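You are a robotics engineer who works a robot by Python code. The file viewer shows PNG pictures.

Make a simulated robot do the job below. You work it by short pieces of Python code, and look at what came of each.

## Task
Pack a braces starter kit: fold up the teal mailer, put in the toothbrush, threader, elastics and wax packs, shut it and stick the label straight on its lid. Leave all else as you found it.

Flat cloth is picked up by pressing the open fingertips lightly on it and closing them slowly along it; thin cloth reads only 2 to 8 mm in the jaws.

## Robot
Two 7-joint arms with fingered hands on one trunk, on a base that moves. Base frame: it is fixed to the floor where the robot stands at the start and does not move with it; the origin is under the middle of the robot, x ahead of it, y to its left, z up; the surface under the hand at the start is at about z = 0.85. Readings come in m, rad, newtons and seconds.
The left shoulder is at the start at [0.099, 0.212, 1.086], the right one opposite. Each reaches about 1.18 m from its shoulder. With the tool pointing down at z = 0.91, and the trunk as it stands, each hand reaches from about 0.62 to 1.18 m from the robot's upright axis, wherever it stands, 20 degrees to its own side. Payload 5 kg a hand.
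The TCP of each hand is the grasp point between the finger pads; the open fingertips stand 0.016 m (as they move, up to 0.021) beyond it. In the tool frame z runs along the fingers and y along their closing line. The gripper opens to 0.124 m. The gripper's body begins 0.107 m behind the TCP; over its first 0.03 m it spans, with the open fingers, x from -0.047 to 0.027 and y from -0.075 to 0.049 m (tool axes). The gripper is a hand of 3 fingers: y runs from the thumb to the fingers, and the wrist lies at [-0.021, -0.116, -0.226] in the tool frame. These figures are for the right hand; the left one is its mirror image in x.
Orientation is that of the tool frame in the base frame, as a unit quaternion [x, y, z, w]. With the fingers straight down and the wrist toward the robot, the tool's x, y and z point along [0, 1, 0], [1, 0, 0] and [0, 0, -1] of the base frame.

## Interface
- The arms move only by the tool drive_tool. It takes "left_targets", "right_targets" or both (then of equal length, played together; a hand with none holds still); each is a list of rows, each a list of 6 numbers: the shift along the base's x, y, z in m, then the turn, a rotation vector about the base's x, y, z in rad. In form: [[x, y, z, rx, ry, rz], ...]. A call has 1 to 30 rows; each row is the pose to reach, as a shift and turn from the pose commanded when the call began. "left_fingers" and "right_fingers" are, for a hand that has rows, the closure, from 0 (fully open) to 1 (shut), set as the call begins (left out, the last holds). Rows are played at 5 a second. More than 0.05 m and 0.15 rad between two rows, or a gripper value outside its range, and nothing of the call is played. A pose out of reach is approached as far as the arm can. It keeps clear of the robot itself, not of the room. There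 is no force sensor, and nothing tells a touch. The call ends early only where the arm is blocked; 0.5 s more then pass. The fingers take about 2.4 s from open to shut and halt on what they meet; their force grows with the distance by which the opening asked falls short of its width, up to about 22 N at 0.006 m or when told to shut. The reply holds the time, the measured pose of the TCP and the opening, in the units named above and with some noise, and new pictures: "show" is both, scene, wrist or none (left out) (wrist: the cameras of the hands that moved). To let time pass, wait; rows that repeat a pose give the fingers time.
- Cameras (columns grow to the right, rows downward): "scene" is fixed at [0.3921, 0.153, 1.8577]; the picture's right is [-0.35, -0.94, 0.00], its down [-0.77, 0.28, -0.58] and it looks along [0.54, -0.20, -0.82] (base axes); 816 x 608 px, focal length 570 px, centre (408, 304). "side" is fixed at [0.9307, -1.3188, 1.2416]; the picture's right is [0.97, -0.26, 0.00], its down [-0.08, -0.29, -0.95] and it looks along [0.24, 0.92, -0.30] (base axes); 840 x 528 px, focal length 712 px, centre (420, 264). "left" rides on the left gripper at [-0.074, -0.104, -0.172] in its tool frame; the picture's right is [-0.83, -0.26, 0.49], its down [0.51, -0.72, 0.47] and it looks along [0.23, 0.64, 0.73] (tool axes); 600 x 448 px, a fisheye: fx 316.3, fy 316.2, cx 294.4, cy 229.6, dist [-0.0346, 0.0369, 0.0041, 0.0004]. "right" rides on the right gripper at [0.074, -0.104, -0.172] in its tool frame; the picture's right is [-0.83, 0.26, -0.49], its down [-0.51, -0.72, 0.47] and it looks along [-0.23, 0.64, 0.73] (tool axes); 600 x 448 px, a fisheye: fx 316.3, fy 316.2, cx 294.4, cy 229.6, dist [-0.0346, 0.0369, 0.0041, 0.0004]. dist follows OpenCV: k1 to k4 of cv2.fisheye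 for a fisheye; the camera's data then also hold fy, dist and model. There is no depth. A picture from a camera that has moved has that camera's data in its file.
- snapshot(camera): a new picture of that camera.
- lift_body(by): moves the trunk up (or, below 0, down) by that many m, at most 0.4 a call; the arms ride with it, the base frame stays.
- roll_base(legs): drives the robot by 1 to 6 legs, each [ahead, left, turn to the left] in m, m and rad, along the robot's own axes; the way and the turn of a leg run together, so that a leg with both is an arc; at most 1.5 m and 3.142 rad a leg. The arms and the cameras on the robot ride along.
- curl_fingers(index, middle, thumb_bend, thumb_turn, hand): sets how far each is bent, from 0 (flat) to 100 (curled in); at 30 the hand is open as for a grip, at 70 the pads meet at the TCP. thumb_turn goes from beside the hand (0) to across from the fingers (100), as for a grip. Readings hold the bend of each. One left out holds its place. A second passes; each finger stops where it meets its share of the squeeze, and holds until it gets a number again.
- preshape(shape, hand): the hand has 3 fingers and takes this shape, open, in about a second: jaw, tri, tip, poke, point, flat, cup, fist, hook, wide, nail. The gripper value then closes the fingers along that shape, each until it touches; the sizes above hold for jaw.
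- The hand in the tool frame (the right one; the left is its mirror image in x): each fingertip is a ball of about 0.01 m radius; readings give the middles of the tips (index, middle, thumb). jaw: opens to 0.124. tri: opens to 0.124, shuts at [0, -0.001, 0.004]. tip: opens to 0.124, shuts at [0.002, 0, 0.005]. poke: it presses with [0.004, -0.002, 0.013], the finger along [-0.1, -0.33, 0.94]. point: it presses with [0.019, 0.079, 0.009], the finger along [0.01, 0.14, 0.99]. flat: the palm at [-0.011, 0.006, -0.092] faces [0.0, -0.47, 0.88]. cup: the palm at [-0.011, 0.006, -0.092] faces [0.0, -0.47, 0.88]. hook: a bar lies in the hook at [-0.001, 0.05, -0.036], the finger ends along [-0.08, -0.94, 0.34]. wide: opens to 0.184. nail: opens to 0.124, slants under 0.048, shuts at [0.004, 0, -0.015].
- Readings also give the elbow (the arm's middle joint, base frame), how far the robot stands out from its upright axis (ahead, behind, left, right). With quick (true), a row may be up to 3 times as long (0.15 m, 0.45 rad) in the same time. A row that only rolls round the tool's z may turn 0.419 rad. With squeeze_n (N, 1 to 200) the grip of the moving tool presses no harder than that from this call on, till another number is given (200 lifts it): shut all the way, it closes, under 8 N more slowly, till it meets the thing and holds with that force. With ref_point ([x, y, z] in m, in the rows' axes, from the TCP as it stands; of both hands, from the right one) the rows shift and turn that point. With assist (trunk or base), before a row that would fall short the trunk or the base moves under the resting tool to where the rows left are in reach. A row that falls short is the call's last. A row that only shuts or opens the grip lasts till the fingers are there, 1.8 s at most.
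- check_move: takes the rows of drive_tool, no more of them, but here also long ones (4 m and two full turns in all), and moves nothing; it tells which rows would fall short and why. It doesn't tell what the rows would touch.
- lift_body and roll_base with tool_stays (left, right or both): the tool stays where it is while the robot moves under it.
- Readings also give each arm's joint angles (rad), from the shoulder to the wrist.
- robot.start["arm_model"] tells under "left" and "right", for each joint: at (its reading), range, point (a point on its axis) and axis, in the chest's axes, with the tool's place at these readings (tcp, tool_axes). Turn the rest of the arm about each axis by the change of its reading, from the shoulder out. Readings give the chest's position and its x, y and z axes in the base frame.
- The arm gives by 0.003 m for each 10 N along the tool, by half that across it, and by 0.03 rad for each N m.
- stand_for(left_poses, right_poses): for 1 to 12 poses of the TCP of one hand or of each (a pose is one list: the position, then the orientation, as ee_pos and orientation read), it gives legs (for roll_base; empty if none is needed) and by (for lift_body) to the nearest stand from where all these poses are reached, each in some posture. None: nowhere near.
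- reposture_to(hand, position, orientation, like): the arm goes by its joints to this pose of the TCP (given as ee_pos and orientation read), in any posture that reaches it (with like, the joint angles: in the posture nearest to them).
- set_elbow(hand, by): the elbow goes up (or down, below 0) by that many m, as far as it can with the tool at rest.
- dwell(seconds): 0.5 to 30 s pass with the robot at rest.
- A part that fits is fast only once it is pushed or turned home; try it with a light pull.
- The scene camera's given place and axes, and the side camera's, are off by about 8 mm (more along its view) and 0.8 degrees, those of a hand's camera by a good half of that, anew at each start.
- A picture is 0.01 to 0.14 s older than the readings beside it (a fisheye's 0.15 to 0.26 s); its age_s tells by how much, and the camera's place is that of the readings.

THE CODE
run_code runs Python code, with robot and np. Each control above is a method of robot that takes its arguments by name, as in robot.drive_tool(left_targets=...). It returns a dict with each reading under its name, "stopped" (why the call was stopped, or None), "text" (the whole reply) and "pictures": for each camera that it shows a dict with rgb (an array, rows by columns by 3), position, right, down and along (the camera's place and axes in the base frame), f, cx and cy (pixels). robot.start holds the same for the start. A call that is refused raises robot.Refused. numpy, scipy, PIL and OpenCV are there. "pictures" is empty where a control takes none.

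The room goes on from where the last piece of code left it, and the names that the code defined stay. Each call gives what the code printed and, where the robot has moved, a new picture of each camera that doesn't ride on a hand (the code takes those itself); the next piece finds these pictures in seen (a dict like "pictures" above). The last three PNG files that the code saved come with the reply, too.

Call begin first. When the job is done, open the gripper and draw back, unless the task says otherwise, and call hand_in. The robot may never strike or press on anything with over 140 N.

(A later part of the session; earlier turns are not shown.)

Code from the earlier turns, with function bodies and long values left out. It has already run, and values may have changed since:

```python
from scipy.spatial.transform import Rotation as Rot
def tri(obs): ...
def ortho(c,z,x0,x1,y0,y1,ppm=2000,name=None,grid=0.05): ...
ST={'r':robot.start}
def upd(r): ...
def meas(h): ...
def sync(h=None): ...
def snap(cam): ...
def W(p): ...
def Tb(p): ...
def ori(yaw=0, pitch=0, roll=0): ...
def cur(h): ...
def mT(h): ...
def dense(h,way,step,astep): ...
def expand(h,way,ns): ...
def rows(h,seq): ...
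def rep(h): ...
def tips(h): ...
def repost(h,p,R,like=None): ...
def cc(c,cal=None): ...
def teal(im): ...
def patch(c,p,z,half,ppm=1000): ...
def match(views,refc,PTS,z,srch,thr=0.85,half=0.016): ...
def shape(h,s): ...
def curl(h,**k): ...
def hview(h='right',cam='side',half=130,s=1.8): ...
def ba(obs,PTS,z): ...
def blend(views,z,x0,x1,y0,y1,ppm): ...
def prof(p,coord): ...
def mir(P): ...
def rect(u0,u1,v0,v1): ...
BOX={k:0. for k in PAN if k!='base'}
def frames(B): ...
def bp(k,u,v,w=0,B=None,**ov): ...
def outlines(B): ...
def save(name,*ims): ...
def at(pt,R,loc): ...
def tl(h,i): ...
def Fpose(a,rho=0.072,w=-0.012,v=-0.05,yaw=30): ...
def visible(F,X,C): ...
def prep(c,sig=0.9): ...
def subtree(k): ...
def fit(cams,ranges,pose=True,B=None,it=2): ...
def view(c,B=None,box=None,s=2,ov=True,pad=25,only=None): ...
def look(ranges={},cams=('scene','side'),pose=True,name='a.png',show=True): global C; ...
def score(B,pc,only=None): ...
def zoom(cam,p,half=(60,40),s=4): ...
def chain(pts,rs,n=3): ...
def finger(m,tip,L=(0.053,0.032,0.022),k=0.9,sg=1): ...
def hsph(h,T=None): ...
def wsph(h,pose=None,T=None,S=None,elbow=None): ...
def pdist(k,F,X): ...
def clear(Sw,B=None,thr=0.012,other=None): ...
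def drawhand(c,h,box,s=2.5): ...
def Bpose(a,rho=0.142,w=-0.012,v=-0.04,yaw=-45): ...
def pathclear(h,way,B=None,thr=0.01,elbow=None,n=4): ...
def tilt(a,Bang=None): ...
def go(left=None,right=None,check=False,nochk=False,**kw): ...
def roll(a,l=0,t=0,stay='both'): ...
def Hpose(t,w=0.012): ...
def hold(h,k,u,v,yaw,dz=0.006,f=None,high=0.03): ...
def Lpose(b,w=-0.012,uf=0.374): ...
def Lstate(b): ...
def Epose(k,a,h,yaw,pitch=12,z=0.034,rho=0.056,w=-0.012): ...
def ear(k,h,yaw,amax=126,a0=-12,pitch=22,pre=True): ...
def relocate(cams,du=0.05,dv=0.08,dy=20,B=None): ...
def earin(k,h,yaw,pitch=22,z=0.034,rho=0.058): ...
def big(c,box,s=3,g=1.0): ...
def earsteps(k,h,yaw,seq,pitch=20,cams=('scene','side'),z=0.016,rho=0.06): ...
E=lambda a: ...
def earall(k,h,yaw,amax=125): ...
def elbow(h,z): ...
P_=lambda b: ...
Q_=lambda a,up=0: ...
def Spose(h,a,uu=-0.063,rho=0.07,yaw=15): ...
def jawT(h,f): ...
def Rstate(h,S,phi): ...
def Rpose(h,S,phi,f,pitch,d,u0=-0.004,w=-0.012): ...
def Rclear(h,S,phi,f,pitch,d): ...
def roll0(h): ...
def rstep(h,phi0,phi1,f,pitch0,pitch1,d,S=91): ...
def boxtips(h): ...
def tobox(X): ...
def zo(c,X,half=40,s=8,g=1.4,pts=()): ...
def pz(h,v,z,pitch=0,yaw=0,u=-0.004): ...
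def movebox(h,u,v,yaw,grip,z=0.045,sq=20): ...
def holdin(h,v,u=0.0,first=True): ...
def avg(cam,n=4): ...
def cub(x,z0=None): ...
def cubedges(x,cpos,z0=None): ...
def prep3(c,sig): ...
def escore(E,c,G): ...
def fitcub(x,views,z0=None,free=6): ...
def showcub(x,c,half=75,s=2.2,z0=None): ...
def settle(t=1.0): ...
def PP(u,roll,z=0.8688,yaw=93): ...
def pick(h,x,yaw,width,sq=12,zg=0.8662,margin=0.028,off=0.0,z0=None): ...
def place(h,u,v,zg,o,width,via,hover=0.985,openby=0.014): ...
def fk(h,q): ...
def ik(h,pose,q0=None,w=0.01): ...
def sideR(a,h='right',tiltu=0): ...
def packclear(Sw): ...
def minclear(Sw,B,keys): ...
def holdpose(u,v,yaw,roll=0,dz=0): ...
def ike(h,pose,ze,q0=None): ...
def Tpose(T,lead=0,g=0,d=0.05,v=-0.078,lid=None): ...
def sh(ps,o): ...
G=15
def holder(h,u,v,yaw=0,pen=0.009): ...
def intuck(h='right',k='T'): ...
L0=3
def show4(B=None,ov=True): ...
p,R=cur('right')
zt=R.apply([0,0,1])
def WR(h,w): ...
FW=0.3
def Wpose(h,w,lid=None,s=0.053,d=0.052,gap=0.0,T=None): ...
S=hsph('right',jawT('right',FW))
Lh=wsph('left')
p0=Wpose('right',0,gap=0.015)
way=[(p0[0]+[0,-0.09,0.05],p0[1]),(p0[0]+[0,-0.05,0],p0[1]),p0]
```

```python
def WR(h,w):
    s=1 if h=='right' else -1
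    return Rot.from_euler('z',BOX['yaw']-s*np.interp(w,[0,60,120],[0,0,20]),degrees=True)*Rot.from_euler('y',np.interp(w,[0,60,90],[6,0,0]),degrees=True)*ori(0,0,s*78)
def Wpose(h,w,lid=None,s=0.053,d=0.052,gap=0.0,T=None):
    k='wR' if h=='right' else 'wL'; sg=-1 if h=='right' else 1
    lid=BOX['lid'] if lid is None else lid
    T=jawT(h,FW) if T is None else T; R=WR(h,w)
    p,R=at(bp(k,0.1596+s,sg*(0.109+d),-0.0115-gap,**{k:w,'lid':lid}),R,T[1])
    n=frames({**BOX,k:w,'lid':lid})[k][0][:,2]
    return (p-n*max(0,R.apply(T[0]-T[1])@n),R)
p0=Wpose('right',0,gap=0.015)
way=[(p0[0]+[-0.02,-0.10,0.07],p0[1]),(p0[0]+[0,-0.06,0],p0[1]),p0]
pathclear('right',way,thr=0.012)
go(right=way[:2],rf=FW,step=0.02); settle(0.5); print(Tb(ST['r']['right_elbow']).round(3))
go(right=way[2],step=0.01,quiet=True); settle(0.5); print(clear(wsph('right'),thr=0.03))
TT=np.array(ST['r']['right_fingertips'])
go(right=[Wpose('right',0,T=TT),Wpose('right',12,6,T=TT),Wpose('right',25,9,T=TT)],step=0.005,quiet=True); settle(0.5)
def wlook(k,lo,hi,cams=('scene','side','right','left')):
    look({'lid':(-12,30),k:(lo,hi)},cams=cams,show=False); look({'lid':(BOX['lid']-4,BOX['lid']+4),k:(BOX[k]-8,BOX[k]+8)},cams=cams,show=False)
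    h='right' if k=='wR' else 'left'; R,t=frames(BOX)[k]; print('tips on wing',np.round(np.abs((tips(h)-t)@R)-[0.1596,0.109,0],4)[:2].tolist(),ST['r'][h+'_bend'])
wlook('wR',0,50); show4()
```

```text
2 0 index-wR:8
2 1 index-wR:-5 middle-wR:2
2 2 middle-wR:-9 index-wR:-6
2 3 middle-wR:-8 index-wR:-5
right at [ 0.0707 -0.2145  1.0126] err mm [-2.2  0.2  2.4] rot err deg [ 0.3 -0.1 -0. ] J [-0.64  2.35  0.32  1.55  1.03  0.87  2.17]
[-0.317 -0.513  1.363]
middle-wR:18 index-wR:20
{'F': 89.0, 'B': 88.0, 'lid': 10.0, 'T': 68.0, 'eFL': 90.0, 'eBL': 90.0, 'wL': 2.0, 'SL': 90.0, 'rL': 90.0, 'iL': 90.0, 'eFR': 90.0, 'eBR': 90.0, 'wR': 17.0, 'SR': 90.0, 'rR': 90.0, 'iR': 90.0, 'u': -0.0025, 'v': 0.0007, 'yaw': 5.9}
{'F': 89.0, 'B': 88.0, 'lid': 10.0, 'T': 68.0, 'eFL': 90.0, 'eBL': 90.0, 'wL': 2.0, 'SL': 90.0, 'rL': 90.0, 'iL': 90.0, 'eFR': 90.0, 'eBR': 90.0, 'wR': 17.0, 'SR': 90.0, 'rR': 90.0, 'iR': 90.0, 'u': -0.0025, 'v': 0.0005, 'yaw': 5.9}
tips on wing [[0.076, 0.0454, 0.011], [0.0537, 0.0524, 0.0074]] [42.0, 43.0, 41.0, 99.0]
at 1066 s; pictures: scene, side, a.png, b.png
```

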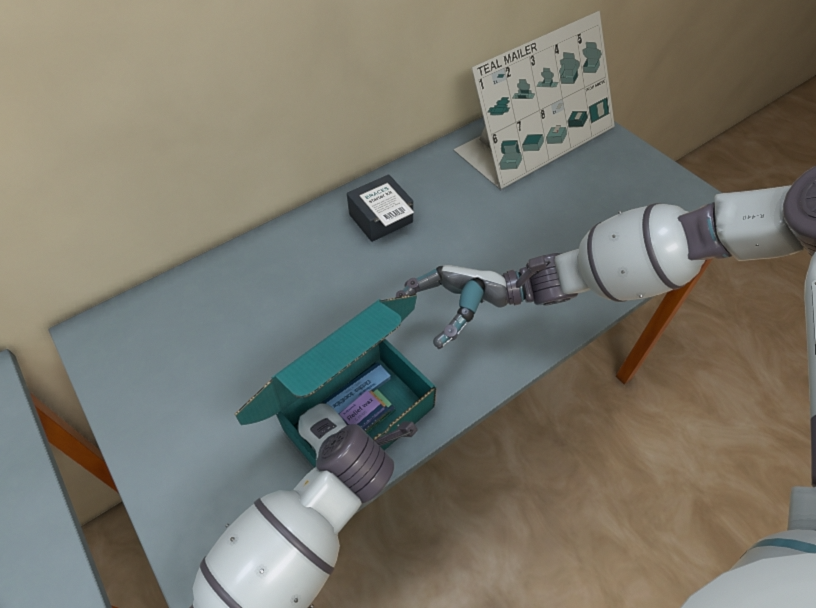

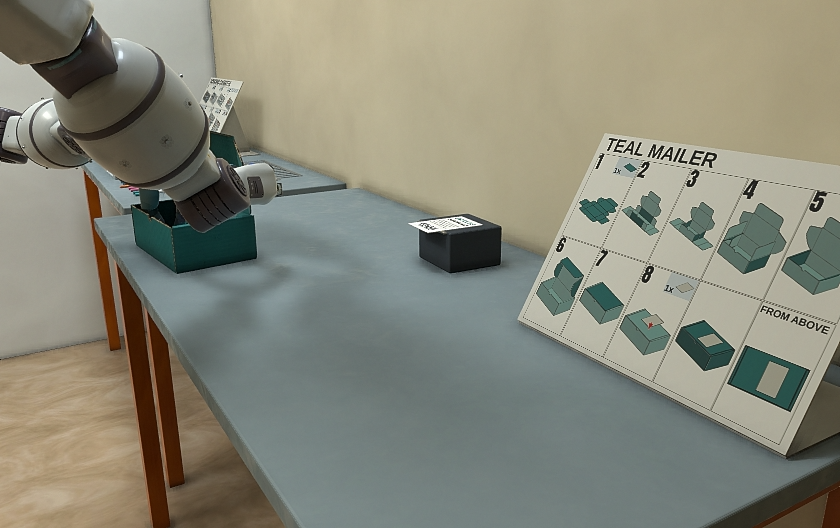

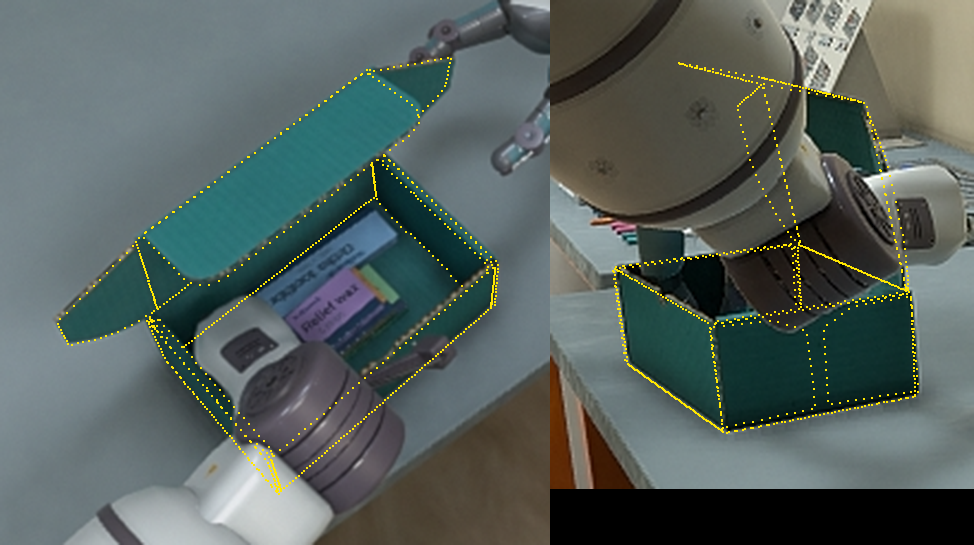

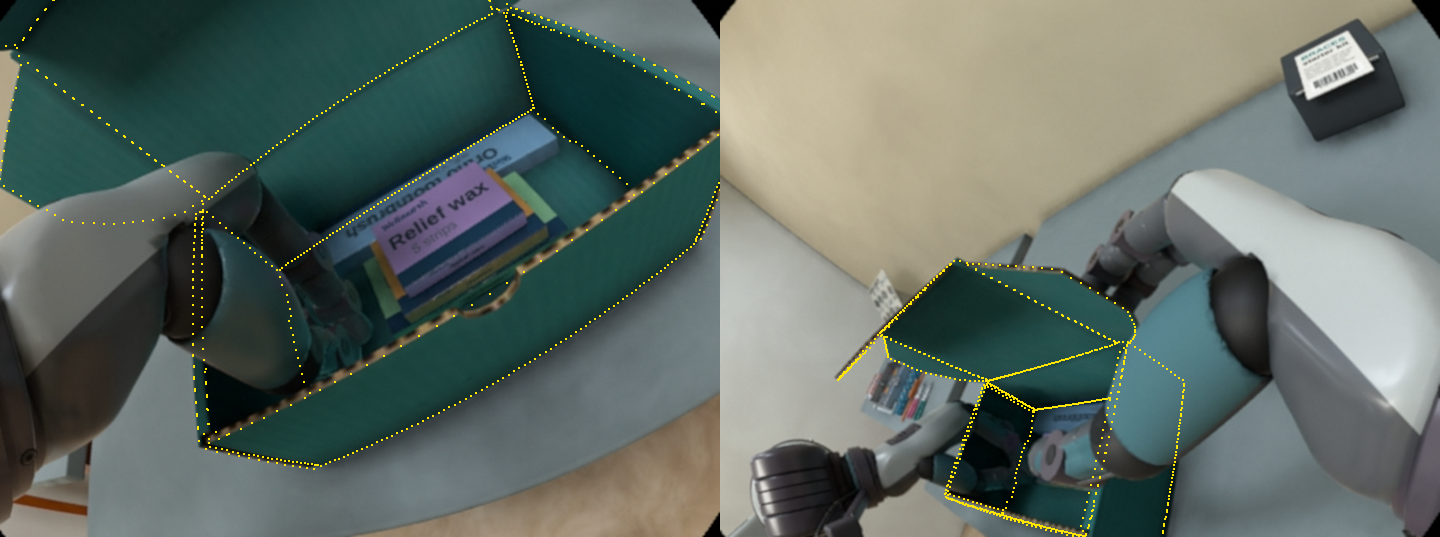

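```python
for w,dl in ((40,2),(58,-1),(75,-3),(92,-3)):
    w0=BOX['wR']; l0=BOX['lid']
    go(right=[Wpose('right',w0+(w-w0)*t,l0+dl*t,T=TT) for t in(0.5,1)],step=0.005,astep=0.04,quiet=True); settle(0.5)
    y0=BOX['yaw']; wlook('wR',w-25,w+12)
    if abs(BOX['yaw']-y0)>2.5 or BOX['lid']>22 or BOX['wR']<w-16: break
show4()
```

```text
{'F': 89.0, 'B': 88.0, 'lid': 13.0, 'T': 68.0, 'eFL': 90.0, 'eBL': 90.0, 'wL': 2.0, 'SL': 90.0, 'rL': 90.0, 'iL': 90.0, 'eFR': 90.0, 'eBR': 90.0, 'wR': 32.0, 'SR': 90.0, 'rR': 90.0, 'iR': 90.0, 'u': -0.0039, 'v': 0.0002, 'yaw': 5.1}
{'F': 89.0, 'B': 88.0, 'lid': 13.0, 'T': 68.0, 'eFL': 90.0, 'eBL': 90.0, 'wL': 2.0, 'SL': 90.0, 'rL': 90.0, 'iL': 90.0, 'eFR': 90.0, 'eBR': 90.0, 'wR': 32.0, 'SR': 90.0, 'rR': 90.0, 'iR': 90.0, 'u': -0.0039, 'v': 0.0002, 'yaw': 5.1}
tips on wing [[0.0777, 0.0448, 0.0095], [0.0541, 0.052, 0.0075]] [42.0, 42.0, 41.0, 99.0]
{'F': 89.0, 'B': 88.0, 'lid': 14.0, 'T': 68.0, 'eFL': 90.0, 'eBL': 90.0, 'wL': 2.0, 'SL': 90.0, 'rL': 90.0, 'iL': 90.0, 'eFR': 90.0, 'eBR': 90.0, 'wR': 57.0, 'SR': 90.0, 'rR': 90.0, 'iR': 90.0, 'u': -0.0046, 'v': -0.0002, 'yaw': 4.9}
{'F': 89.0, 'B': 88.0, 'lid': 14.0, 'T': 68.0, 'eFL': 90.0, 'eBL': 90.0, 'wL': 2.0, 'SL': 90.0, 'rL': 90.0, 'iL': 90.0, 'eFR': 90.0, 'eBR': 90.0, 'wR': 57.0, 'SR': 90.0, 'rR': 90.0, 'iR': 90.0, 'u': -0.0045, 'v': -0.0003, 'yaw': 4.9}
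tips on wing [[0.0772, 0.0438, 0.0124], [0.0548, 0.0524, 0.0137]] [42.0, 43.0, 41.0, 99.0]
{'F': 89.0, 'B': 88.0, 'lid': 13.0, 'T': 68.0, 'eFL': 90.0, 'eBL': 90.0, 'wL': 2.0, 'SL': 90.0, 'rL': 90.0, 'iL': 90.0, 'eFR': 90.0, 'eBR': 90.0, 'wR': 74.0, 'SR': 90.0, 'rR': 90.0, 'iR': 90.0, 'u': -0.0046, 'v': 0.0001, 'yaw': 4.8}
{'F': 89.0, 'B': 88.0, 'lid': 13.0, 'T': 68.0, 'eFL': 90.0, 'eBL': 90.0, 'wL': 2.0, 'SL': 90.0, 'rL': 90.0, 'iL': 90.0, 'eFR': 90.0, 'eBR': 90.0, 'wR': 74.0, 'SR': 90.0, 'rR': 90.0, 'iR': 90.0, 'u': -0.0046, 'v': 0.0001, 'yaw': 4.8}
tips on wing [[0.0783, 0.0456, 0.0124], [0.0552, 0.053, 0.0155]] [42.0, 43.0, 41.0, 99.0]
{'F': 89.0, 'B': 88.0, 'lid': 3.0, 'T': 68.0, 'eFL': 90.0, 'eBL': 90.0, 'wL': 2.0, 'SL': 90.0, 'rL': 90.0, 'iL': 90.0, 'eFR': 90.0, 'eBR': 90.0, 'wR': 96.0, 'SR': 90.0, 'rR': 90.0, 'iR': 90.0, 'u': -0.0037, 'v': 0.0007, 'yaw': 5.2}
{'F': 89.0, 'B': 88.0, 'lid': 3.0, 'T': 68.0, 'eFL': 90.0, 'eBL': 90.0, 'wL': 2.0, 'SL': 90.0, 'rL': 90.0, 'iL': 90.0, 'eFR': 90.0, 'eBR': 90.0, 'wR': 96.0, 'SR': 90.0, 'rR': 90.0, 'iR': 90.0, 'u': -0.0037, 'v': 0.0007, 'yaw': 5.2}
tips on wing [[0.0694, 0.0594, 0.0175], [0.0468, 0.0589, 0.0221]] [43.0, 42.0, 41.0, 99.0]
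at 1074 s; pictures: scene, side, a.png, b.png
```

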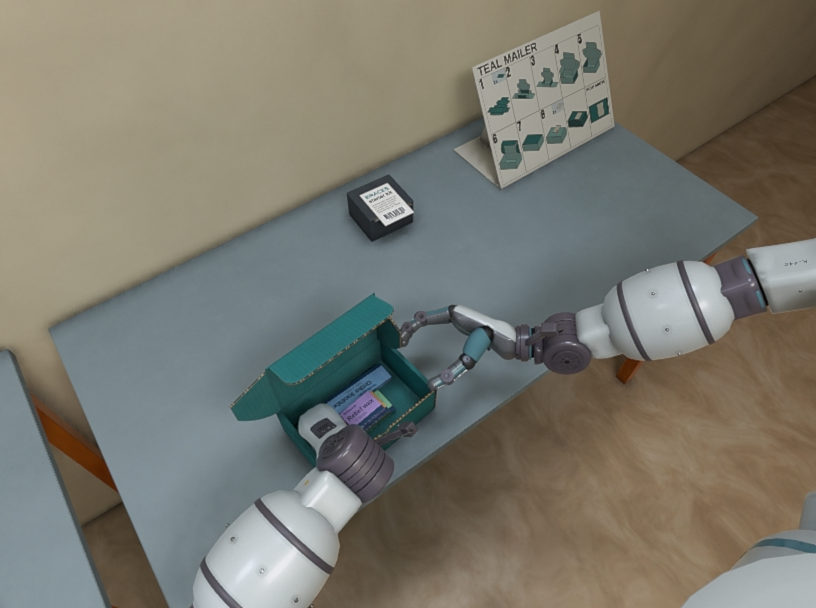

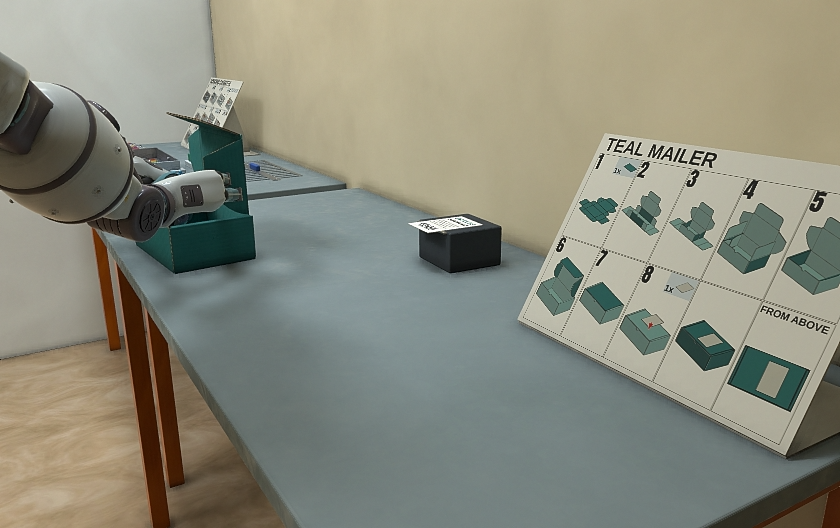

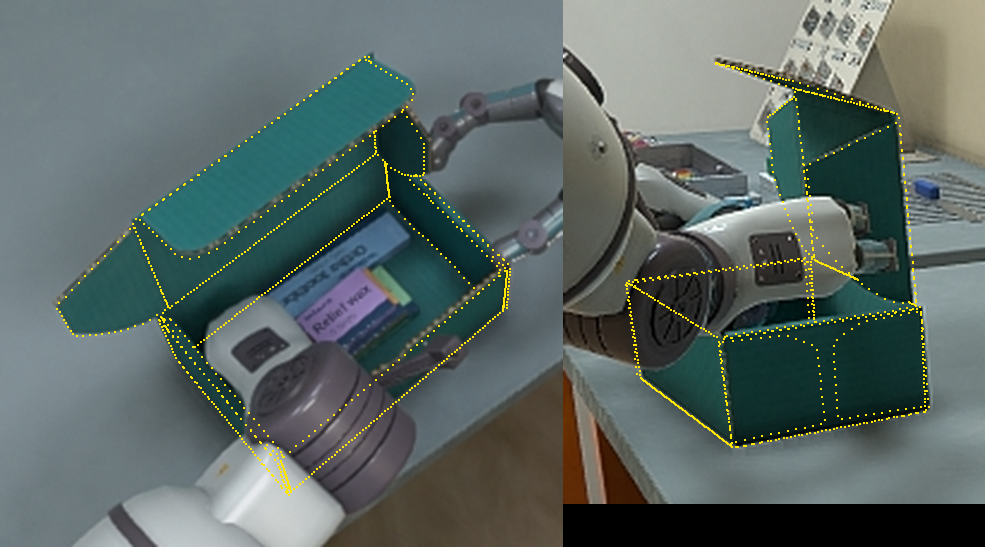

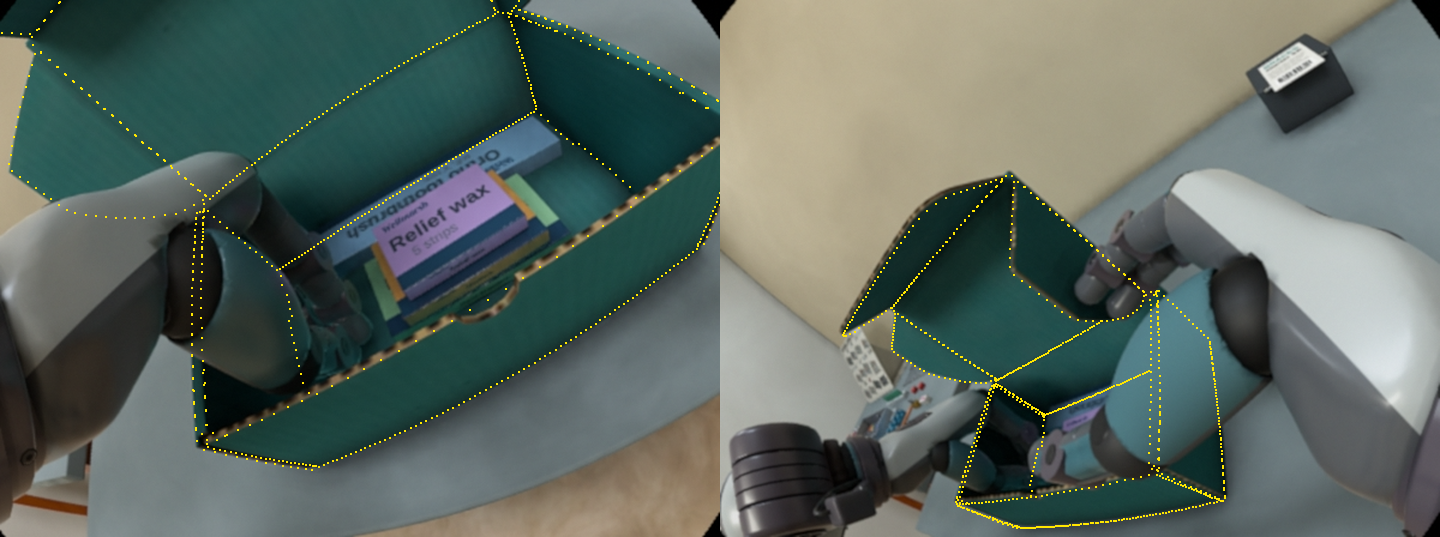

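```python
go(right=[Wpose('right',w,l,T=TT,s=0.055,d=0.054) for w,l in((100,2),(107,0),(114,-1))],step=0.005,astep=0.04,quiet=True); settle(0.7)
wlook('wR',100,135); print(clear(wsph('right'),thr=0.02,other=wsph('left')))
go(right=[Wpose('right',w,l,T=TT,s=0.055,d=0.054) for w,l in((100,2),(85,2))]+[Wpose('right',85,2,T=TT,gap=0.04)],step=0.008,astep=0.05,quiet=True); settle(1.0)
wlook('wR',70,105); show4()
```

```text
{'F': 89.0, 'B': 88.0, 'lid': -1.0, 'T': 68.0, 'eFL': 90.0, 'eBL': 90.0, 'wL': 2.0, 'SL': 90.0, 'rL': 90.0, 'iL': 90.0, 'eFR': 90.0, 'eBR': 90.0, 'wR': 115.0, 'SR': 90.0, 'rR': 90.0, 'iR': 90.0, 'u': -0.0041, 'v': 0.0007, 'yaw': 5.3}
{'F': 89.0, 'B': 88.0, 'lid': -1.0, 'T': 68.0, 'eFL': 90.0, 'eBL': 90.0, 'wL': 2.0, 'SL': 90.0, 'rL': 90.0, 'iL': 90.0, 'eFR': 90.0, 'eBR': 90.0, 'wR': 115.0, 'SR': 90.0, 'rR': 90.0, 'iR': 90.0, 'u': -0.004, 'v': 0.0003, 'yaw': 5.4}
tips on wing [[0.0798, 0.0549, 0.0164], [0.0567, 0.053, 0.0192]] [42.0, 42.0, 41.0, 99.0]
index-wR:5 middle-wR:8
{'F': 89.0, 'B': 88.0, 'lid': 2.0, 'T': 68.0, 'eFL': 90.0, 'eBL': 90.0, 'wL': 2.0, 'SL': 90.0, 'rL': 90.0, 'iL': 90.0, 'eFR': 90.0, 'eBR': 90.0, 'wR': 82.0, 'SR': 90.0, 'rR': 90.0, 'iR': 90.0, 'u': -0.0039, 'v': 0.0007, 'yaw': 5.1}
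{'F': 89.0, 'B': 88.0, 'lid': 2.0, 'T': 68.0, 'eFL': 90.0, 'eBL': 90.0, 'wL': 2.0, 'SL': 90.0, 'rL': 90.0, 'iL': 90.0, 'eFR': 90.0, 'eBR': 90.0, 'wR': 82.0, 'SR': 90.0, 'rR': 90.0, 'iR': 90.0, 'u': -0.0038, 'v': 0.0008, 'yaw': 5.1}
tips on wing [[0.0765, 0.056, 0.0497], [0.0534, 0.0564, 0.0532]] [42.0, 42.0, 41.0, 99.0]
at 1081 s; pictures: scene, side, a.png, b.png
```

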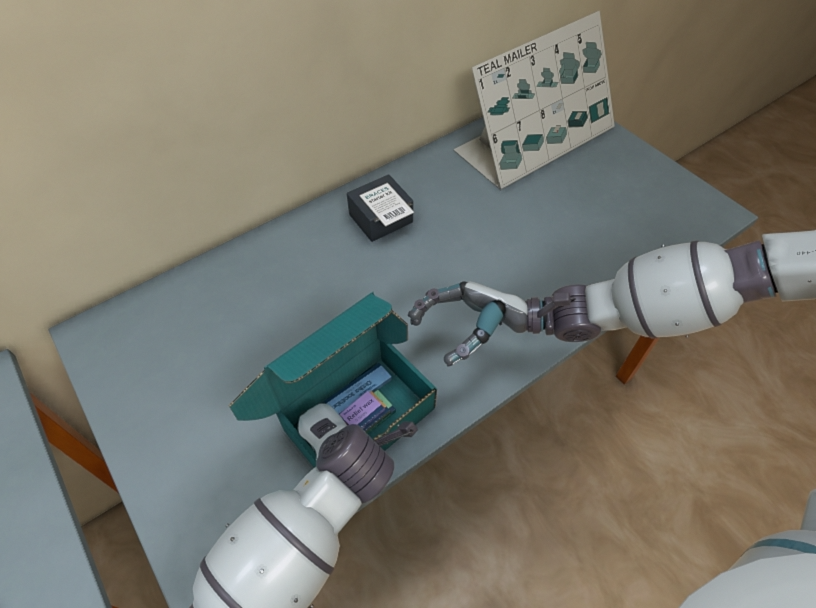

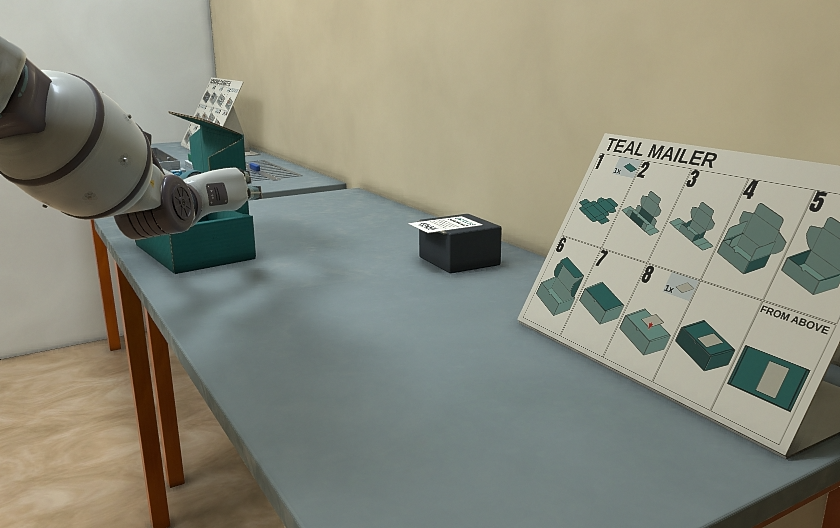

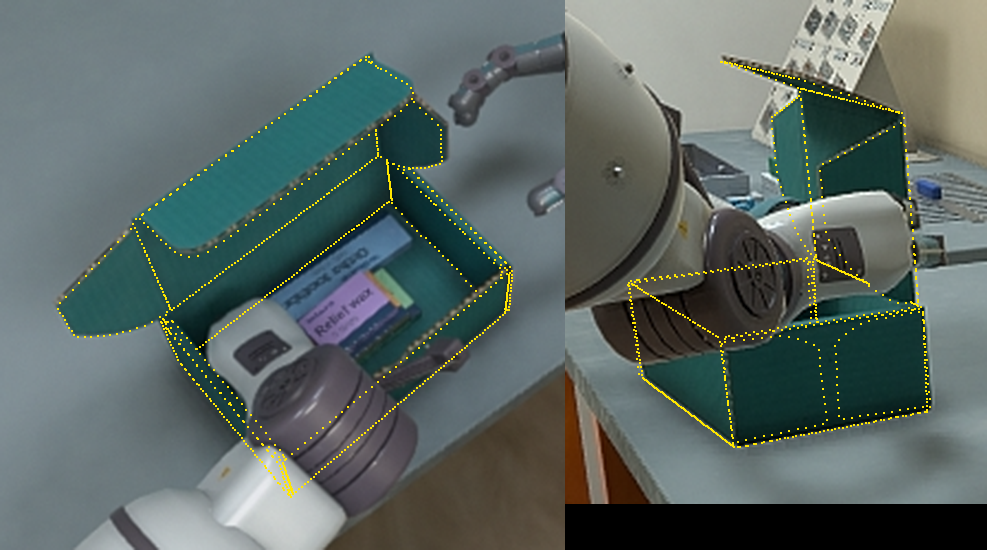

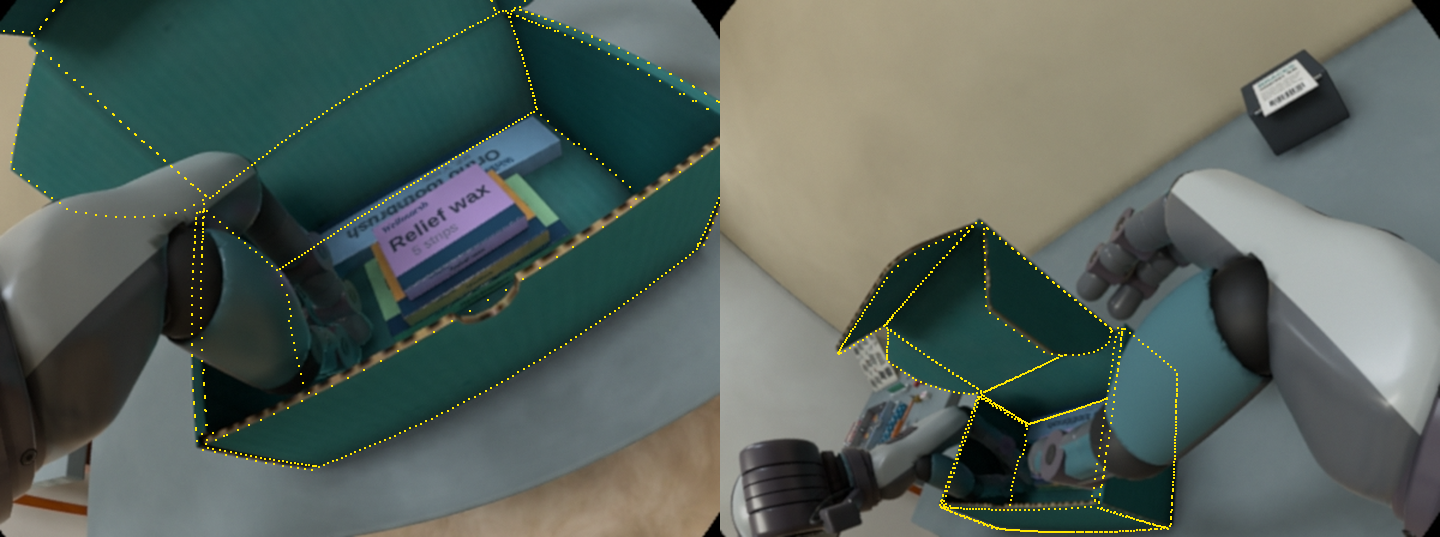

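```python
go(right=[Wpose('right',w,l,T=TT,s=0.055,d=0.054) for w,l in((85,2),(100,2),(110,0),(120.5,-2))],step=0.006,astep=0.04,quiet=True); settle(0.7); rep('right')
wlook('wR',105,135)
go(right=[Wpose('right',w,l,T=TT,s=0.055,d=0.054) for w,l in((105,2),(90,2))]+[Wpose('right',88,2,T=TT,gap=0.05)],step=0.008,astep=0.05,quiet=True); settle(1.0)
wlook('wR',70,105); show4()
```

```text
right at [-0.0191 -0.0805  1.0099] err mm [-0.5 -1.3  0.4] rot err deg [-0.1 -0.2 -0.4] J [-0.84  2.11  0.73  2.15  2.24  0.6   0.71]
{'F': 89.0, 'B': 88.0, 'T': 68.0, 'eFL': 90.0, 'eBL': 90.0, 'wL': 2.0, 'SL': 90.0, 'rL': 90.0, 'iL': 90.0, 'eFR': 90.0, 'eBR': 90.0, 'wR': 121.0, 'SR': 90.0, 'rR': 90.0, 'iR': 90.0, 'u': -0.0031, 'v': 0.0005, 'yaw': 5.6}
{'F': 89.0, 'B': 88.0, 'T': 68.0, 'eFL': 90.0, 'eBL': 90.0, 'wL': 2.0, 'SL': 90.0, 'rL': 90.0, 'iL': 90.0, 'eFR': 90.0, 'eBR': 90.0, 'wR': 125.0, 'SR': 90.0, 'rR': 90.0, 'iR': 90.0, 'u': -0.0031, 'v': 0.0005, 'yaw': 5.6}
tips on wing [[0.0808, 0.0539, 0.0168], [0.057, 0.0519, 0.0208]] [42.0, 42.0, 41.0, 99.0]
{'F': 89.0, 'B': 88.0, 'lid': 2.0, 'T': 68.0, 'eFL': 90.0, 'eBL': 90.0, 'wL': 2.0, 'SL': 90.0, 'rL': 90.0, 'iL': 90.0, 'eFR': 90.0, 'eBR': 90.0, 'wR': 92.0, 'SR': 90.0, 'rR': 90.0, 'iR': 90.0, 'u': -0.0031, 'v': 0.0006, 'yaw': 5.4}
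{'F': 89.0, 'B': 88.0, 'lid': 2.0, 'T': 68.0, 'eFL': 90.0, 'eBL': 90.0, 'wL': 2.0, 'SL': 90.0, 'rL': 90.0, 'iL': 90.0, 'eFR': 90.0, 'eBR': 90.0, 'wR': 92.0, 'SR': 90.0, 'rR': 90.0, 'iR': 90.0, 'u': -0.0031, 'v': 0.0006, 'yaw': 5.4}
tips on wing [[0.0762, 0.0473, 0.0642], [0.0536, 0.0475, 0.0691]] [42.0, 42.0, 41.0, 99.0]
at 1089 s; pictures: scene, side, a.png, b.png
```

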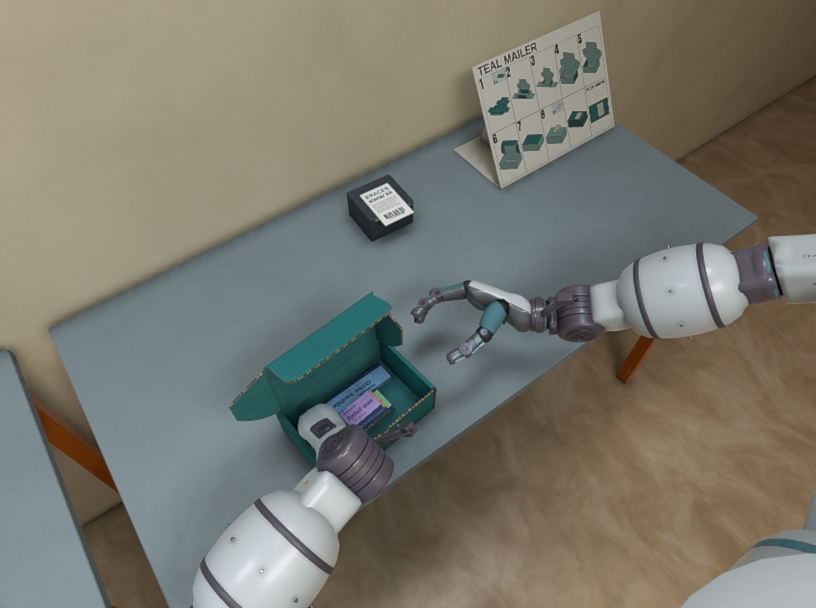

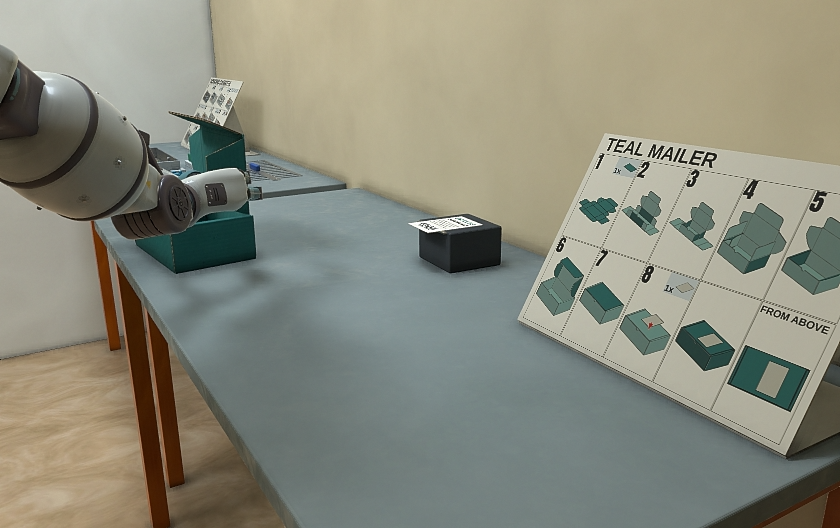

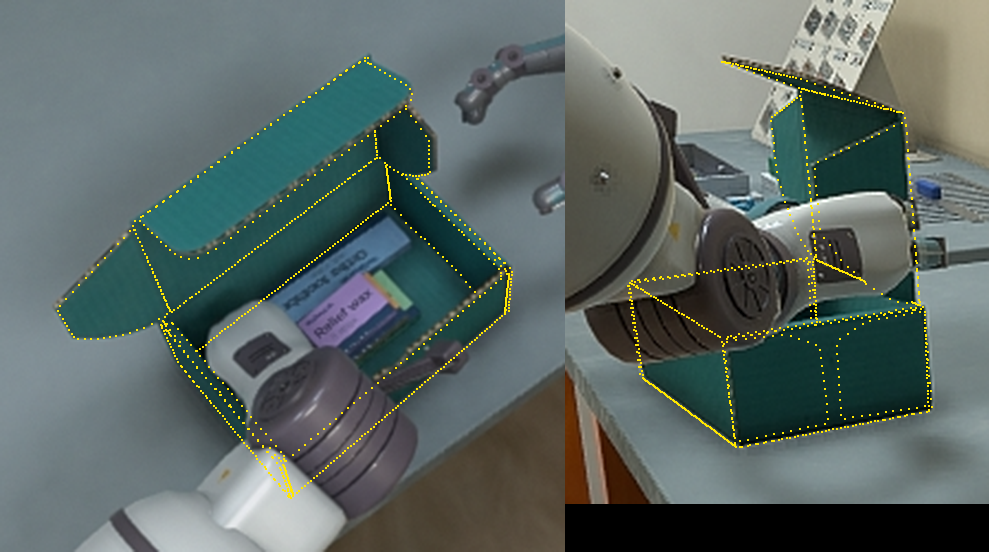

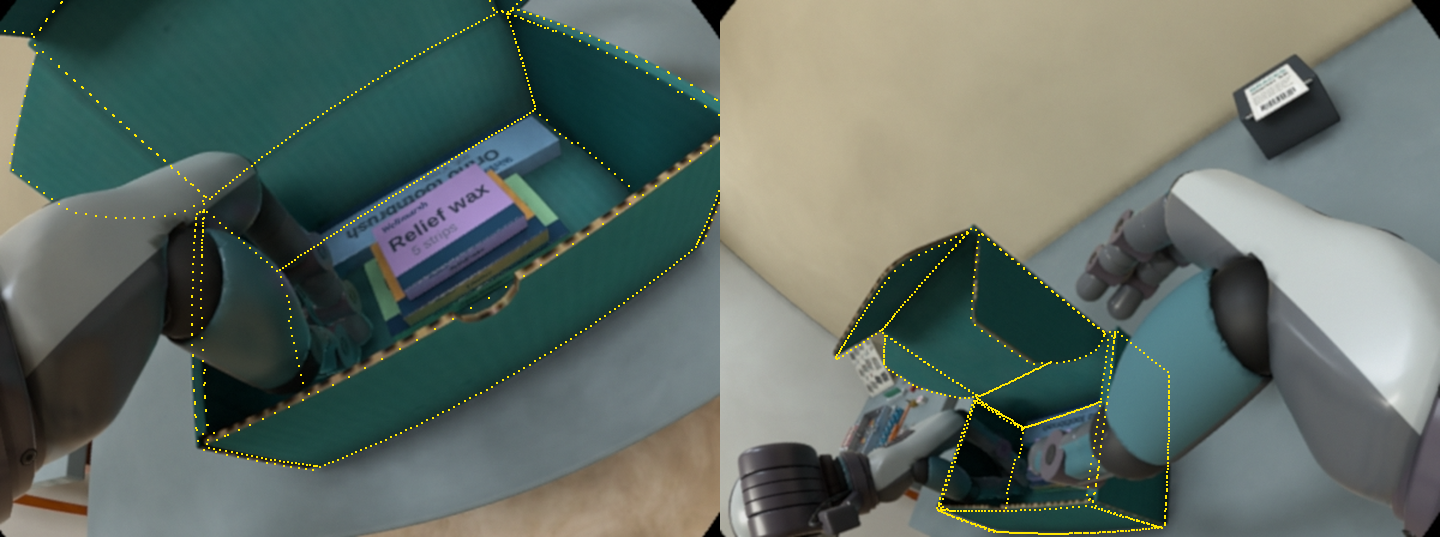

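```python
BOX['wR']=90
p,R=cur('left')
go(left=[(p+[0,0,0.03],R),(p+[-0.003,0,0.11],R)],step=0.01,quiet=True)
way=[([-0.06,0.17,1.02],ori(-10,3,0)),([-0.04,0.31,1.04],ori(-30,5,0))]; pathclear('left',way); go(left=way)
p,R=cur('right'); go(right=(p+[0,-0.15,0.15],R))
res=[]; S=hsph('right',np.array([[0.009,0.003,0.005],[-0.016,0.002,0.005],[0,-0.005,0.003]]))
for yaw in (0,10,20,30,40,50):
    for u in (-0.018,-0.024,-0.03,-0.036):
        for v in (-0.074,-0.077,-0.08,-0.083):
            ps=holdpose(u,v,yaw); Sw=wsph('right',ps,S=S,elbow=np.array([-0.45,-0.55,1.15]))
            a=packclear(Sw).min(); b=minclear(Sw,BOX,['F','iL','iR','rR']).min()
            d=min(minclear(Sw,{**BOX,'wL':w,'lid':l},['wR','T','wL']).min() for w,l in((60,15),(122,2)))
            res.append((round(min(a,b,d),4),yaw,u,v,np.round([a,b,d],3)))
res.sort(key=lambda r:-r[0])
for r in res[:10]: print(r)
```

```text
left at [-0.0392  0.31    1.0405] err mm [0.8 0.  0.5] rot err deg [-0.1 -0.  -0.1] J [ 1.58  1.28 -1.01  2.14  1.29 -1.03  0.35]
right at [-0.011  -0.3203  1.1538] err mm [-1.1  1.  -0. ] rot err deg [-0.1 -0.  -0.3] J [-0.02  1.96  0.07  1.84  0.73  0.61  2.34]
(np.float64(-0.0025), 10, -0.024, -0.08, array([-0.001,  0.002, -0.002]))
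(np.float64(-0.0029), 30, -0.03, -0.083, array([-0.003, -0.003,  0.   ]))
(np.float64(-0.003), 20, -0.024, -0.08, array([-0.003,  0.003, -0.001]))
(np.float64(-0.0033), 20, -0.03, -0.08, array([-0.003, -0.003,  0.001]))
(np.float64(-0.0033), 20, -0.03, -0.083, array([-0.001, -0.003, -0.001]))
(np.float64(-0.0036), 0, -0.024, -0.077, array([-0.001,  0.002, -0.004]))
(np.float64(-0.0036), 20, -0.024, -0.083, array([-0.001,  0.003, -0.004]))
(np.float64(-0.0037), 10, -0.018, -0.077, array([-0.004,  0.008, -0.002]))
(np.float64(-0.0037), 10, -0.024, -0.077, array([-0.004,  0.002, -0.   ]))
(np.float64(-0.0042), 0, -0.018, -0.074, array([-0.004,  0.008, -0.003]))
at 1097 s; pictures: scene, side
```

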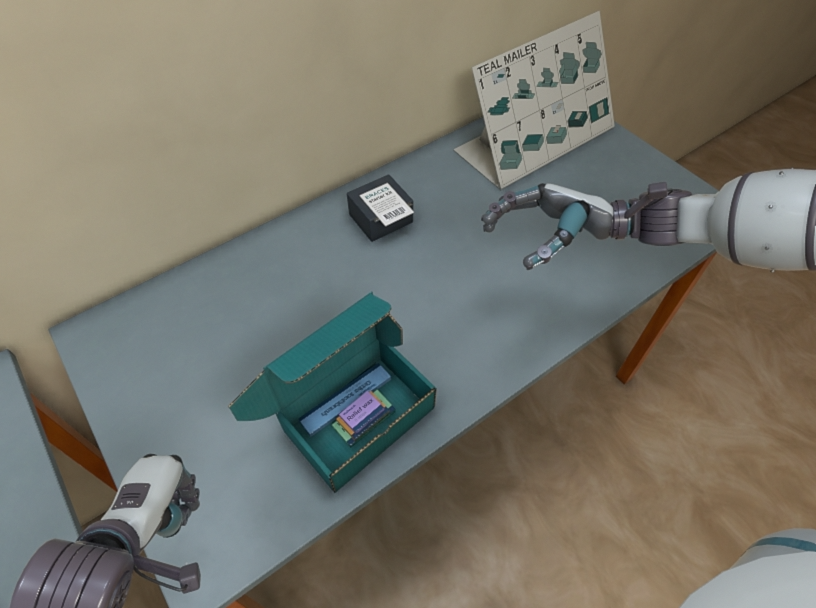

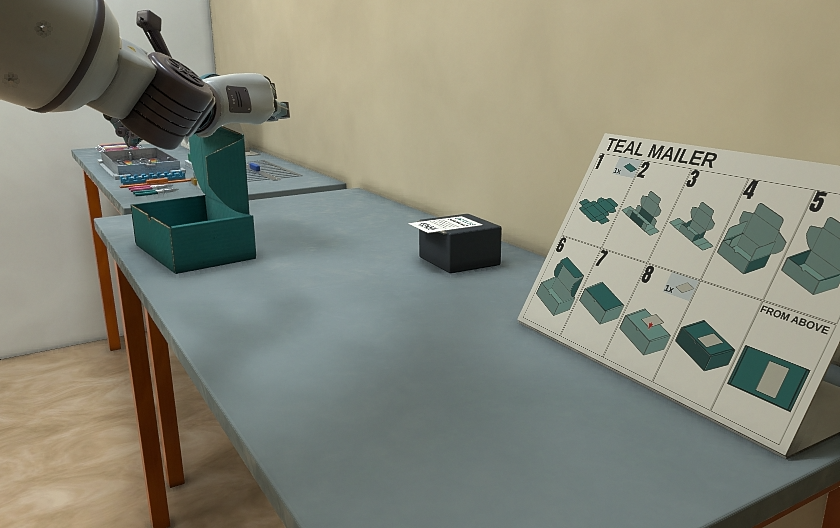

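```python
res=[]
for yaw in (0,10,20):
  for rl in (-4,-8,-12):
    for u in (-0.018,-0.022):
        for v in (-0.08,-0.083,-0.086):
            ps=holdpose(u,v,yaw,rl); Sw=wsph('right',ps,S=S,elbow=np.array([-0.45,-0.55,1.15]))
            a=packclear(Sw).min(); b=minclear(Sw,BOX,['F','iL','iR','rR']).min()
            d=min(minclear(Sw,{**BOX,'wL':w,'lid':l},['wR','T','wL']).min() for w,l in((60,15),(122,2)))
            res.append((round(min(a,b,d),4),yaw,rl,u,v,np.round([a,b,d],3)))
res.sort(key=lambda r:-r[0])
for r in res[:8]: print(r)
ps=([-0.04,-0.34,1.13],ori(20,10,20)); ps=(np.array(ps[0]),ps[1])
q,e=ike('right',ps,1.15,[1.4,1.3,-1.0,2.0,1.5,-1.0,0.3]); print(q,e)
p,R=cur('right'); go(right=([-0.04,-0.36,1.2],None))
repost('right',np.array([-0.04,-0.36,1.18]),ps[1],like=q); print(Tb(ST['r']['right_elbow']))
```

```text
(np.float64(0.0021), 0, -12, -0.018, -0.083, array([0.003, 0.002, 0.008]))
(np.float64(0.0021), 0, -12, -0.022, -0.083, array([0.003, 0.002, 0.008]))
(np.float64(0.0017), 0, -8, -0.022, -0.083, array([0.004, 0.002, 0.002]))
(np.float64(0.0012), 0, -8, -0.018, -0.083, array([0.004, 0.002, 0.001]))
(np.float64(0.0011), 0, -8, -0.018, -0.08, array([0.001, 0.005, 0.004]))
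(np.float64(0.0011), 0, -8, -0.022, -0.08, array([0.001, 0.004, 0.005]))
(np.float64(0.0005), 0, -12, -0.018, -0.08, array([0.   , 0.005, 0.011]))
(np.float64(0.0005), 0, -12, -0.022, -0.08, array([0.   , 0.004, 0.011]))
[ 1.0754  1.2965 -0.2976  1.9625  1.6292 -1.0923  0.2793] 7.211267736275867e-06
right at [-0.0396 -0.3593  1.2009] err mm [0.4 0.7 0.9] rot err deg [-0.1 -0.  -0.4] J [ 0.26  1.99 -0.18  1.85  0.67  0.69  2.45]
right at [-0.039  -0.3595  1.18  ] err mm [1.  0.5 0. ] rot err deg [-0.   0.3 -0.2] J [ 1.44  1.4  -0.63  1.91  1.77 -1.08  0.25]
[-0.5385 -0.6444  1.2089]
at 1103 s; pictures: scene, side
```

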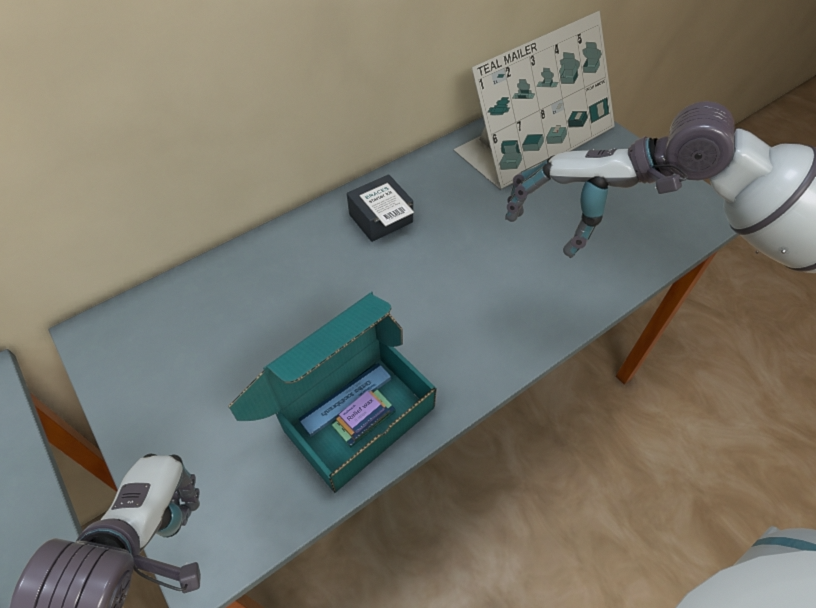

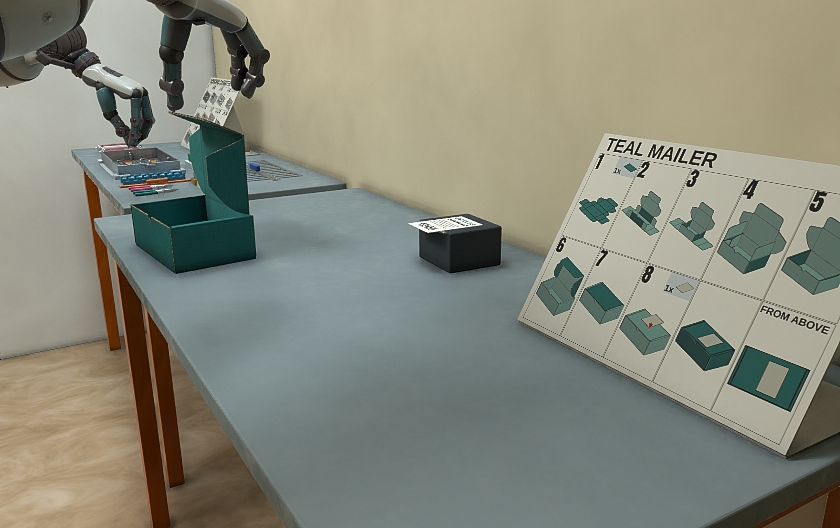

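```python
look({'lid':(-4,8),'wR':(80,100),'T':(60,76),'wL':(-6,8)},cams=('scene','side','right','left'),show=False)
hp=lambda u,dz:holdpose(u,-0.082,0,-10,dz)
way=[([-0.09,-0.2,1.05],ori(8,0,-5)),hp(-0.075,0.115),hp(-0.052,0.095),hp(-0.036,0.05),hp(-0.022,0.025),hp(-0.02,0.013)]
go(right=way[0],rf=1.0); settle(0.8)
pathclear('right',way[1:],thr=0.005)
go(right=way[1:3],step=0.015); settle(0.5)
look(cams=('scene','side','right'),show=False); show4()
go(left=([-0.03,0.34,1.17],ori(-10,0,-40)),lf=FW)
repost('left',np.array([-0.01,0.34,1.15]),WR('left',0),like=[-0.02,1.96,0.07,1.84,0.73,0.61,2.34]); print(Tb(ST['r']['left_elbow']))
```

```text
{'F': 89.0, 'B': 88.0, 'lid': 2.0, 'T': 68.0, 'eFL': 90.0, 'eBL': 90.0, 'wL': 2.0, 'SL': 90.0, 'rL': 90.0, 'iL': 90.0, 'eFR': 90.0, 'eBR': 90.0, 'wR': 90.0, 'SR': 90.0, 'rR': 90.0, 'iR': 90.0, 'u': -0.0028, 'v': 0.0007, 'yaw': 5.2}
right at [-0.09   -0.2     1.0494] err mm [ 0.  -0.  -0.6] rot err deg [-0.2  0.  -0.1] J [ 1.54  1.07 -0.91  2.32  0.97 -1.57  0.89]
2 0 thumb-F:4
2 1 thumb-F:-1 middle-iR:4 middle-rR:4
2 2 thumb-F:-5 middle-iR:3 middle-rR:3
2 3 thumb-F:-6 middle-iR:3 middle-rR:5
3 0 thumb-F:-6 middle-iR:3
3 1 thumb-F:-6 middle-iR:3
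3 2 thumb-F:-4 middle-iR:3
3 3 thumb-F:-4 middle-iR:3
4 0 thumb-F:-4 middle-iR:3
4 1 thumb-F:-4 middle-iR:3
4 2 thumb-F:-4 middle-iR:3
4 3 thumb-F:-3 middle-iR:3
right at [-0.0476 -0.0842  0.9615] err mm [-0.4  1.6 -1. ] rot err deg [0.2 0.  0. ] J [ 1.53  0.74 -1.11  2.2   0.64 -1.72  1.02]
{'F': 89.0, 'B': 88.0, 'lid': 2.0, 'T': 68.0, 'eFL': 90.0, 'eBL': 90.0, 'wL': 2.0, 'SL': 90.0, 'rL': 90.0, 'iL': 90.0, 'eFR': 90.0, 'eBR': 90.0, 'wR': 90.0, 'SR': 90.0, 'rR': 90.0, 'iR': 90.0, 'u': -0.0026, 'v': 0.0006, 'yaw': 5.3}
left at [-0.0321  0.342   1.1711] err mm [-2.1  2.   1.1] rot err deg [ 0.  -0.2 -0.2] J [ 1.62  1.36 -0.89  1.92  1.91 -0.99  0.55]
left at [-0.0089  0.3397  1.1518] err mm [ 1.1 -0.3  1.8] rot err deg [-0.1 -0.1 -0.2] J [0.02 1.99 0.04 1.94 0.8  0.49 2.37]
[-0.5063  0.6826  1.4034]
at 1117 s; pictures: scene, side, a.png, b.png
```

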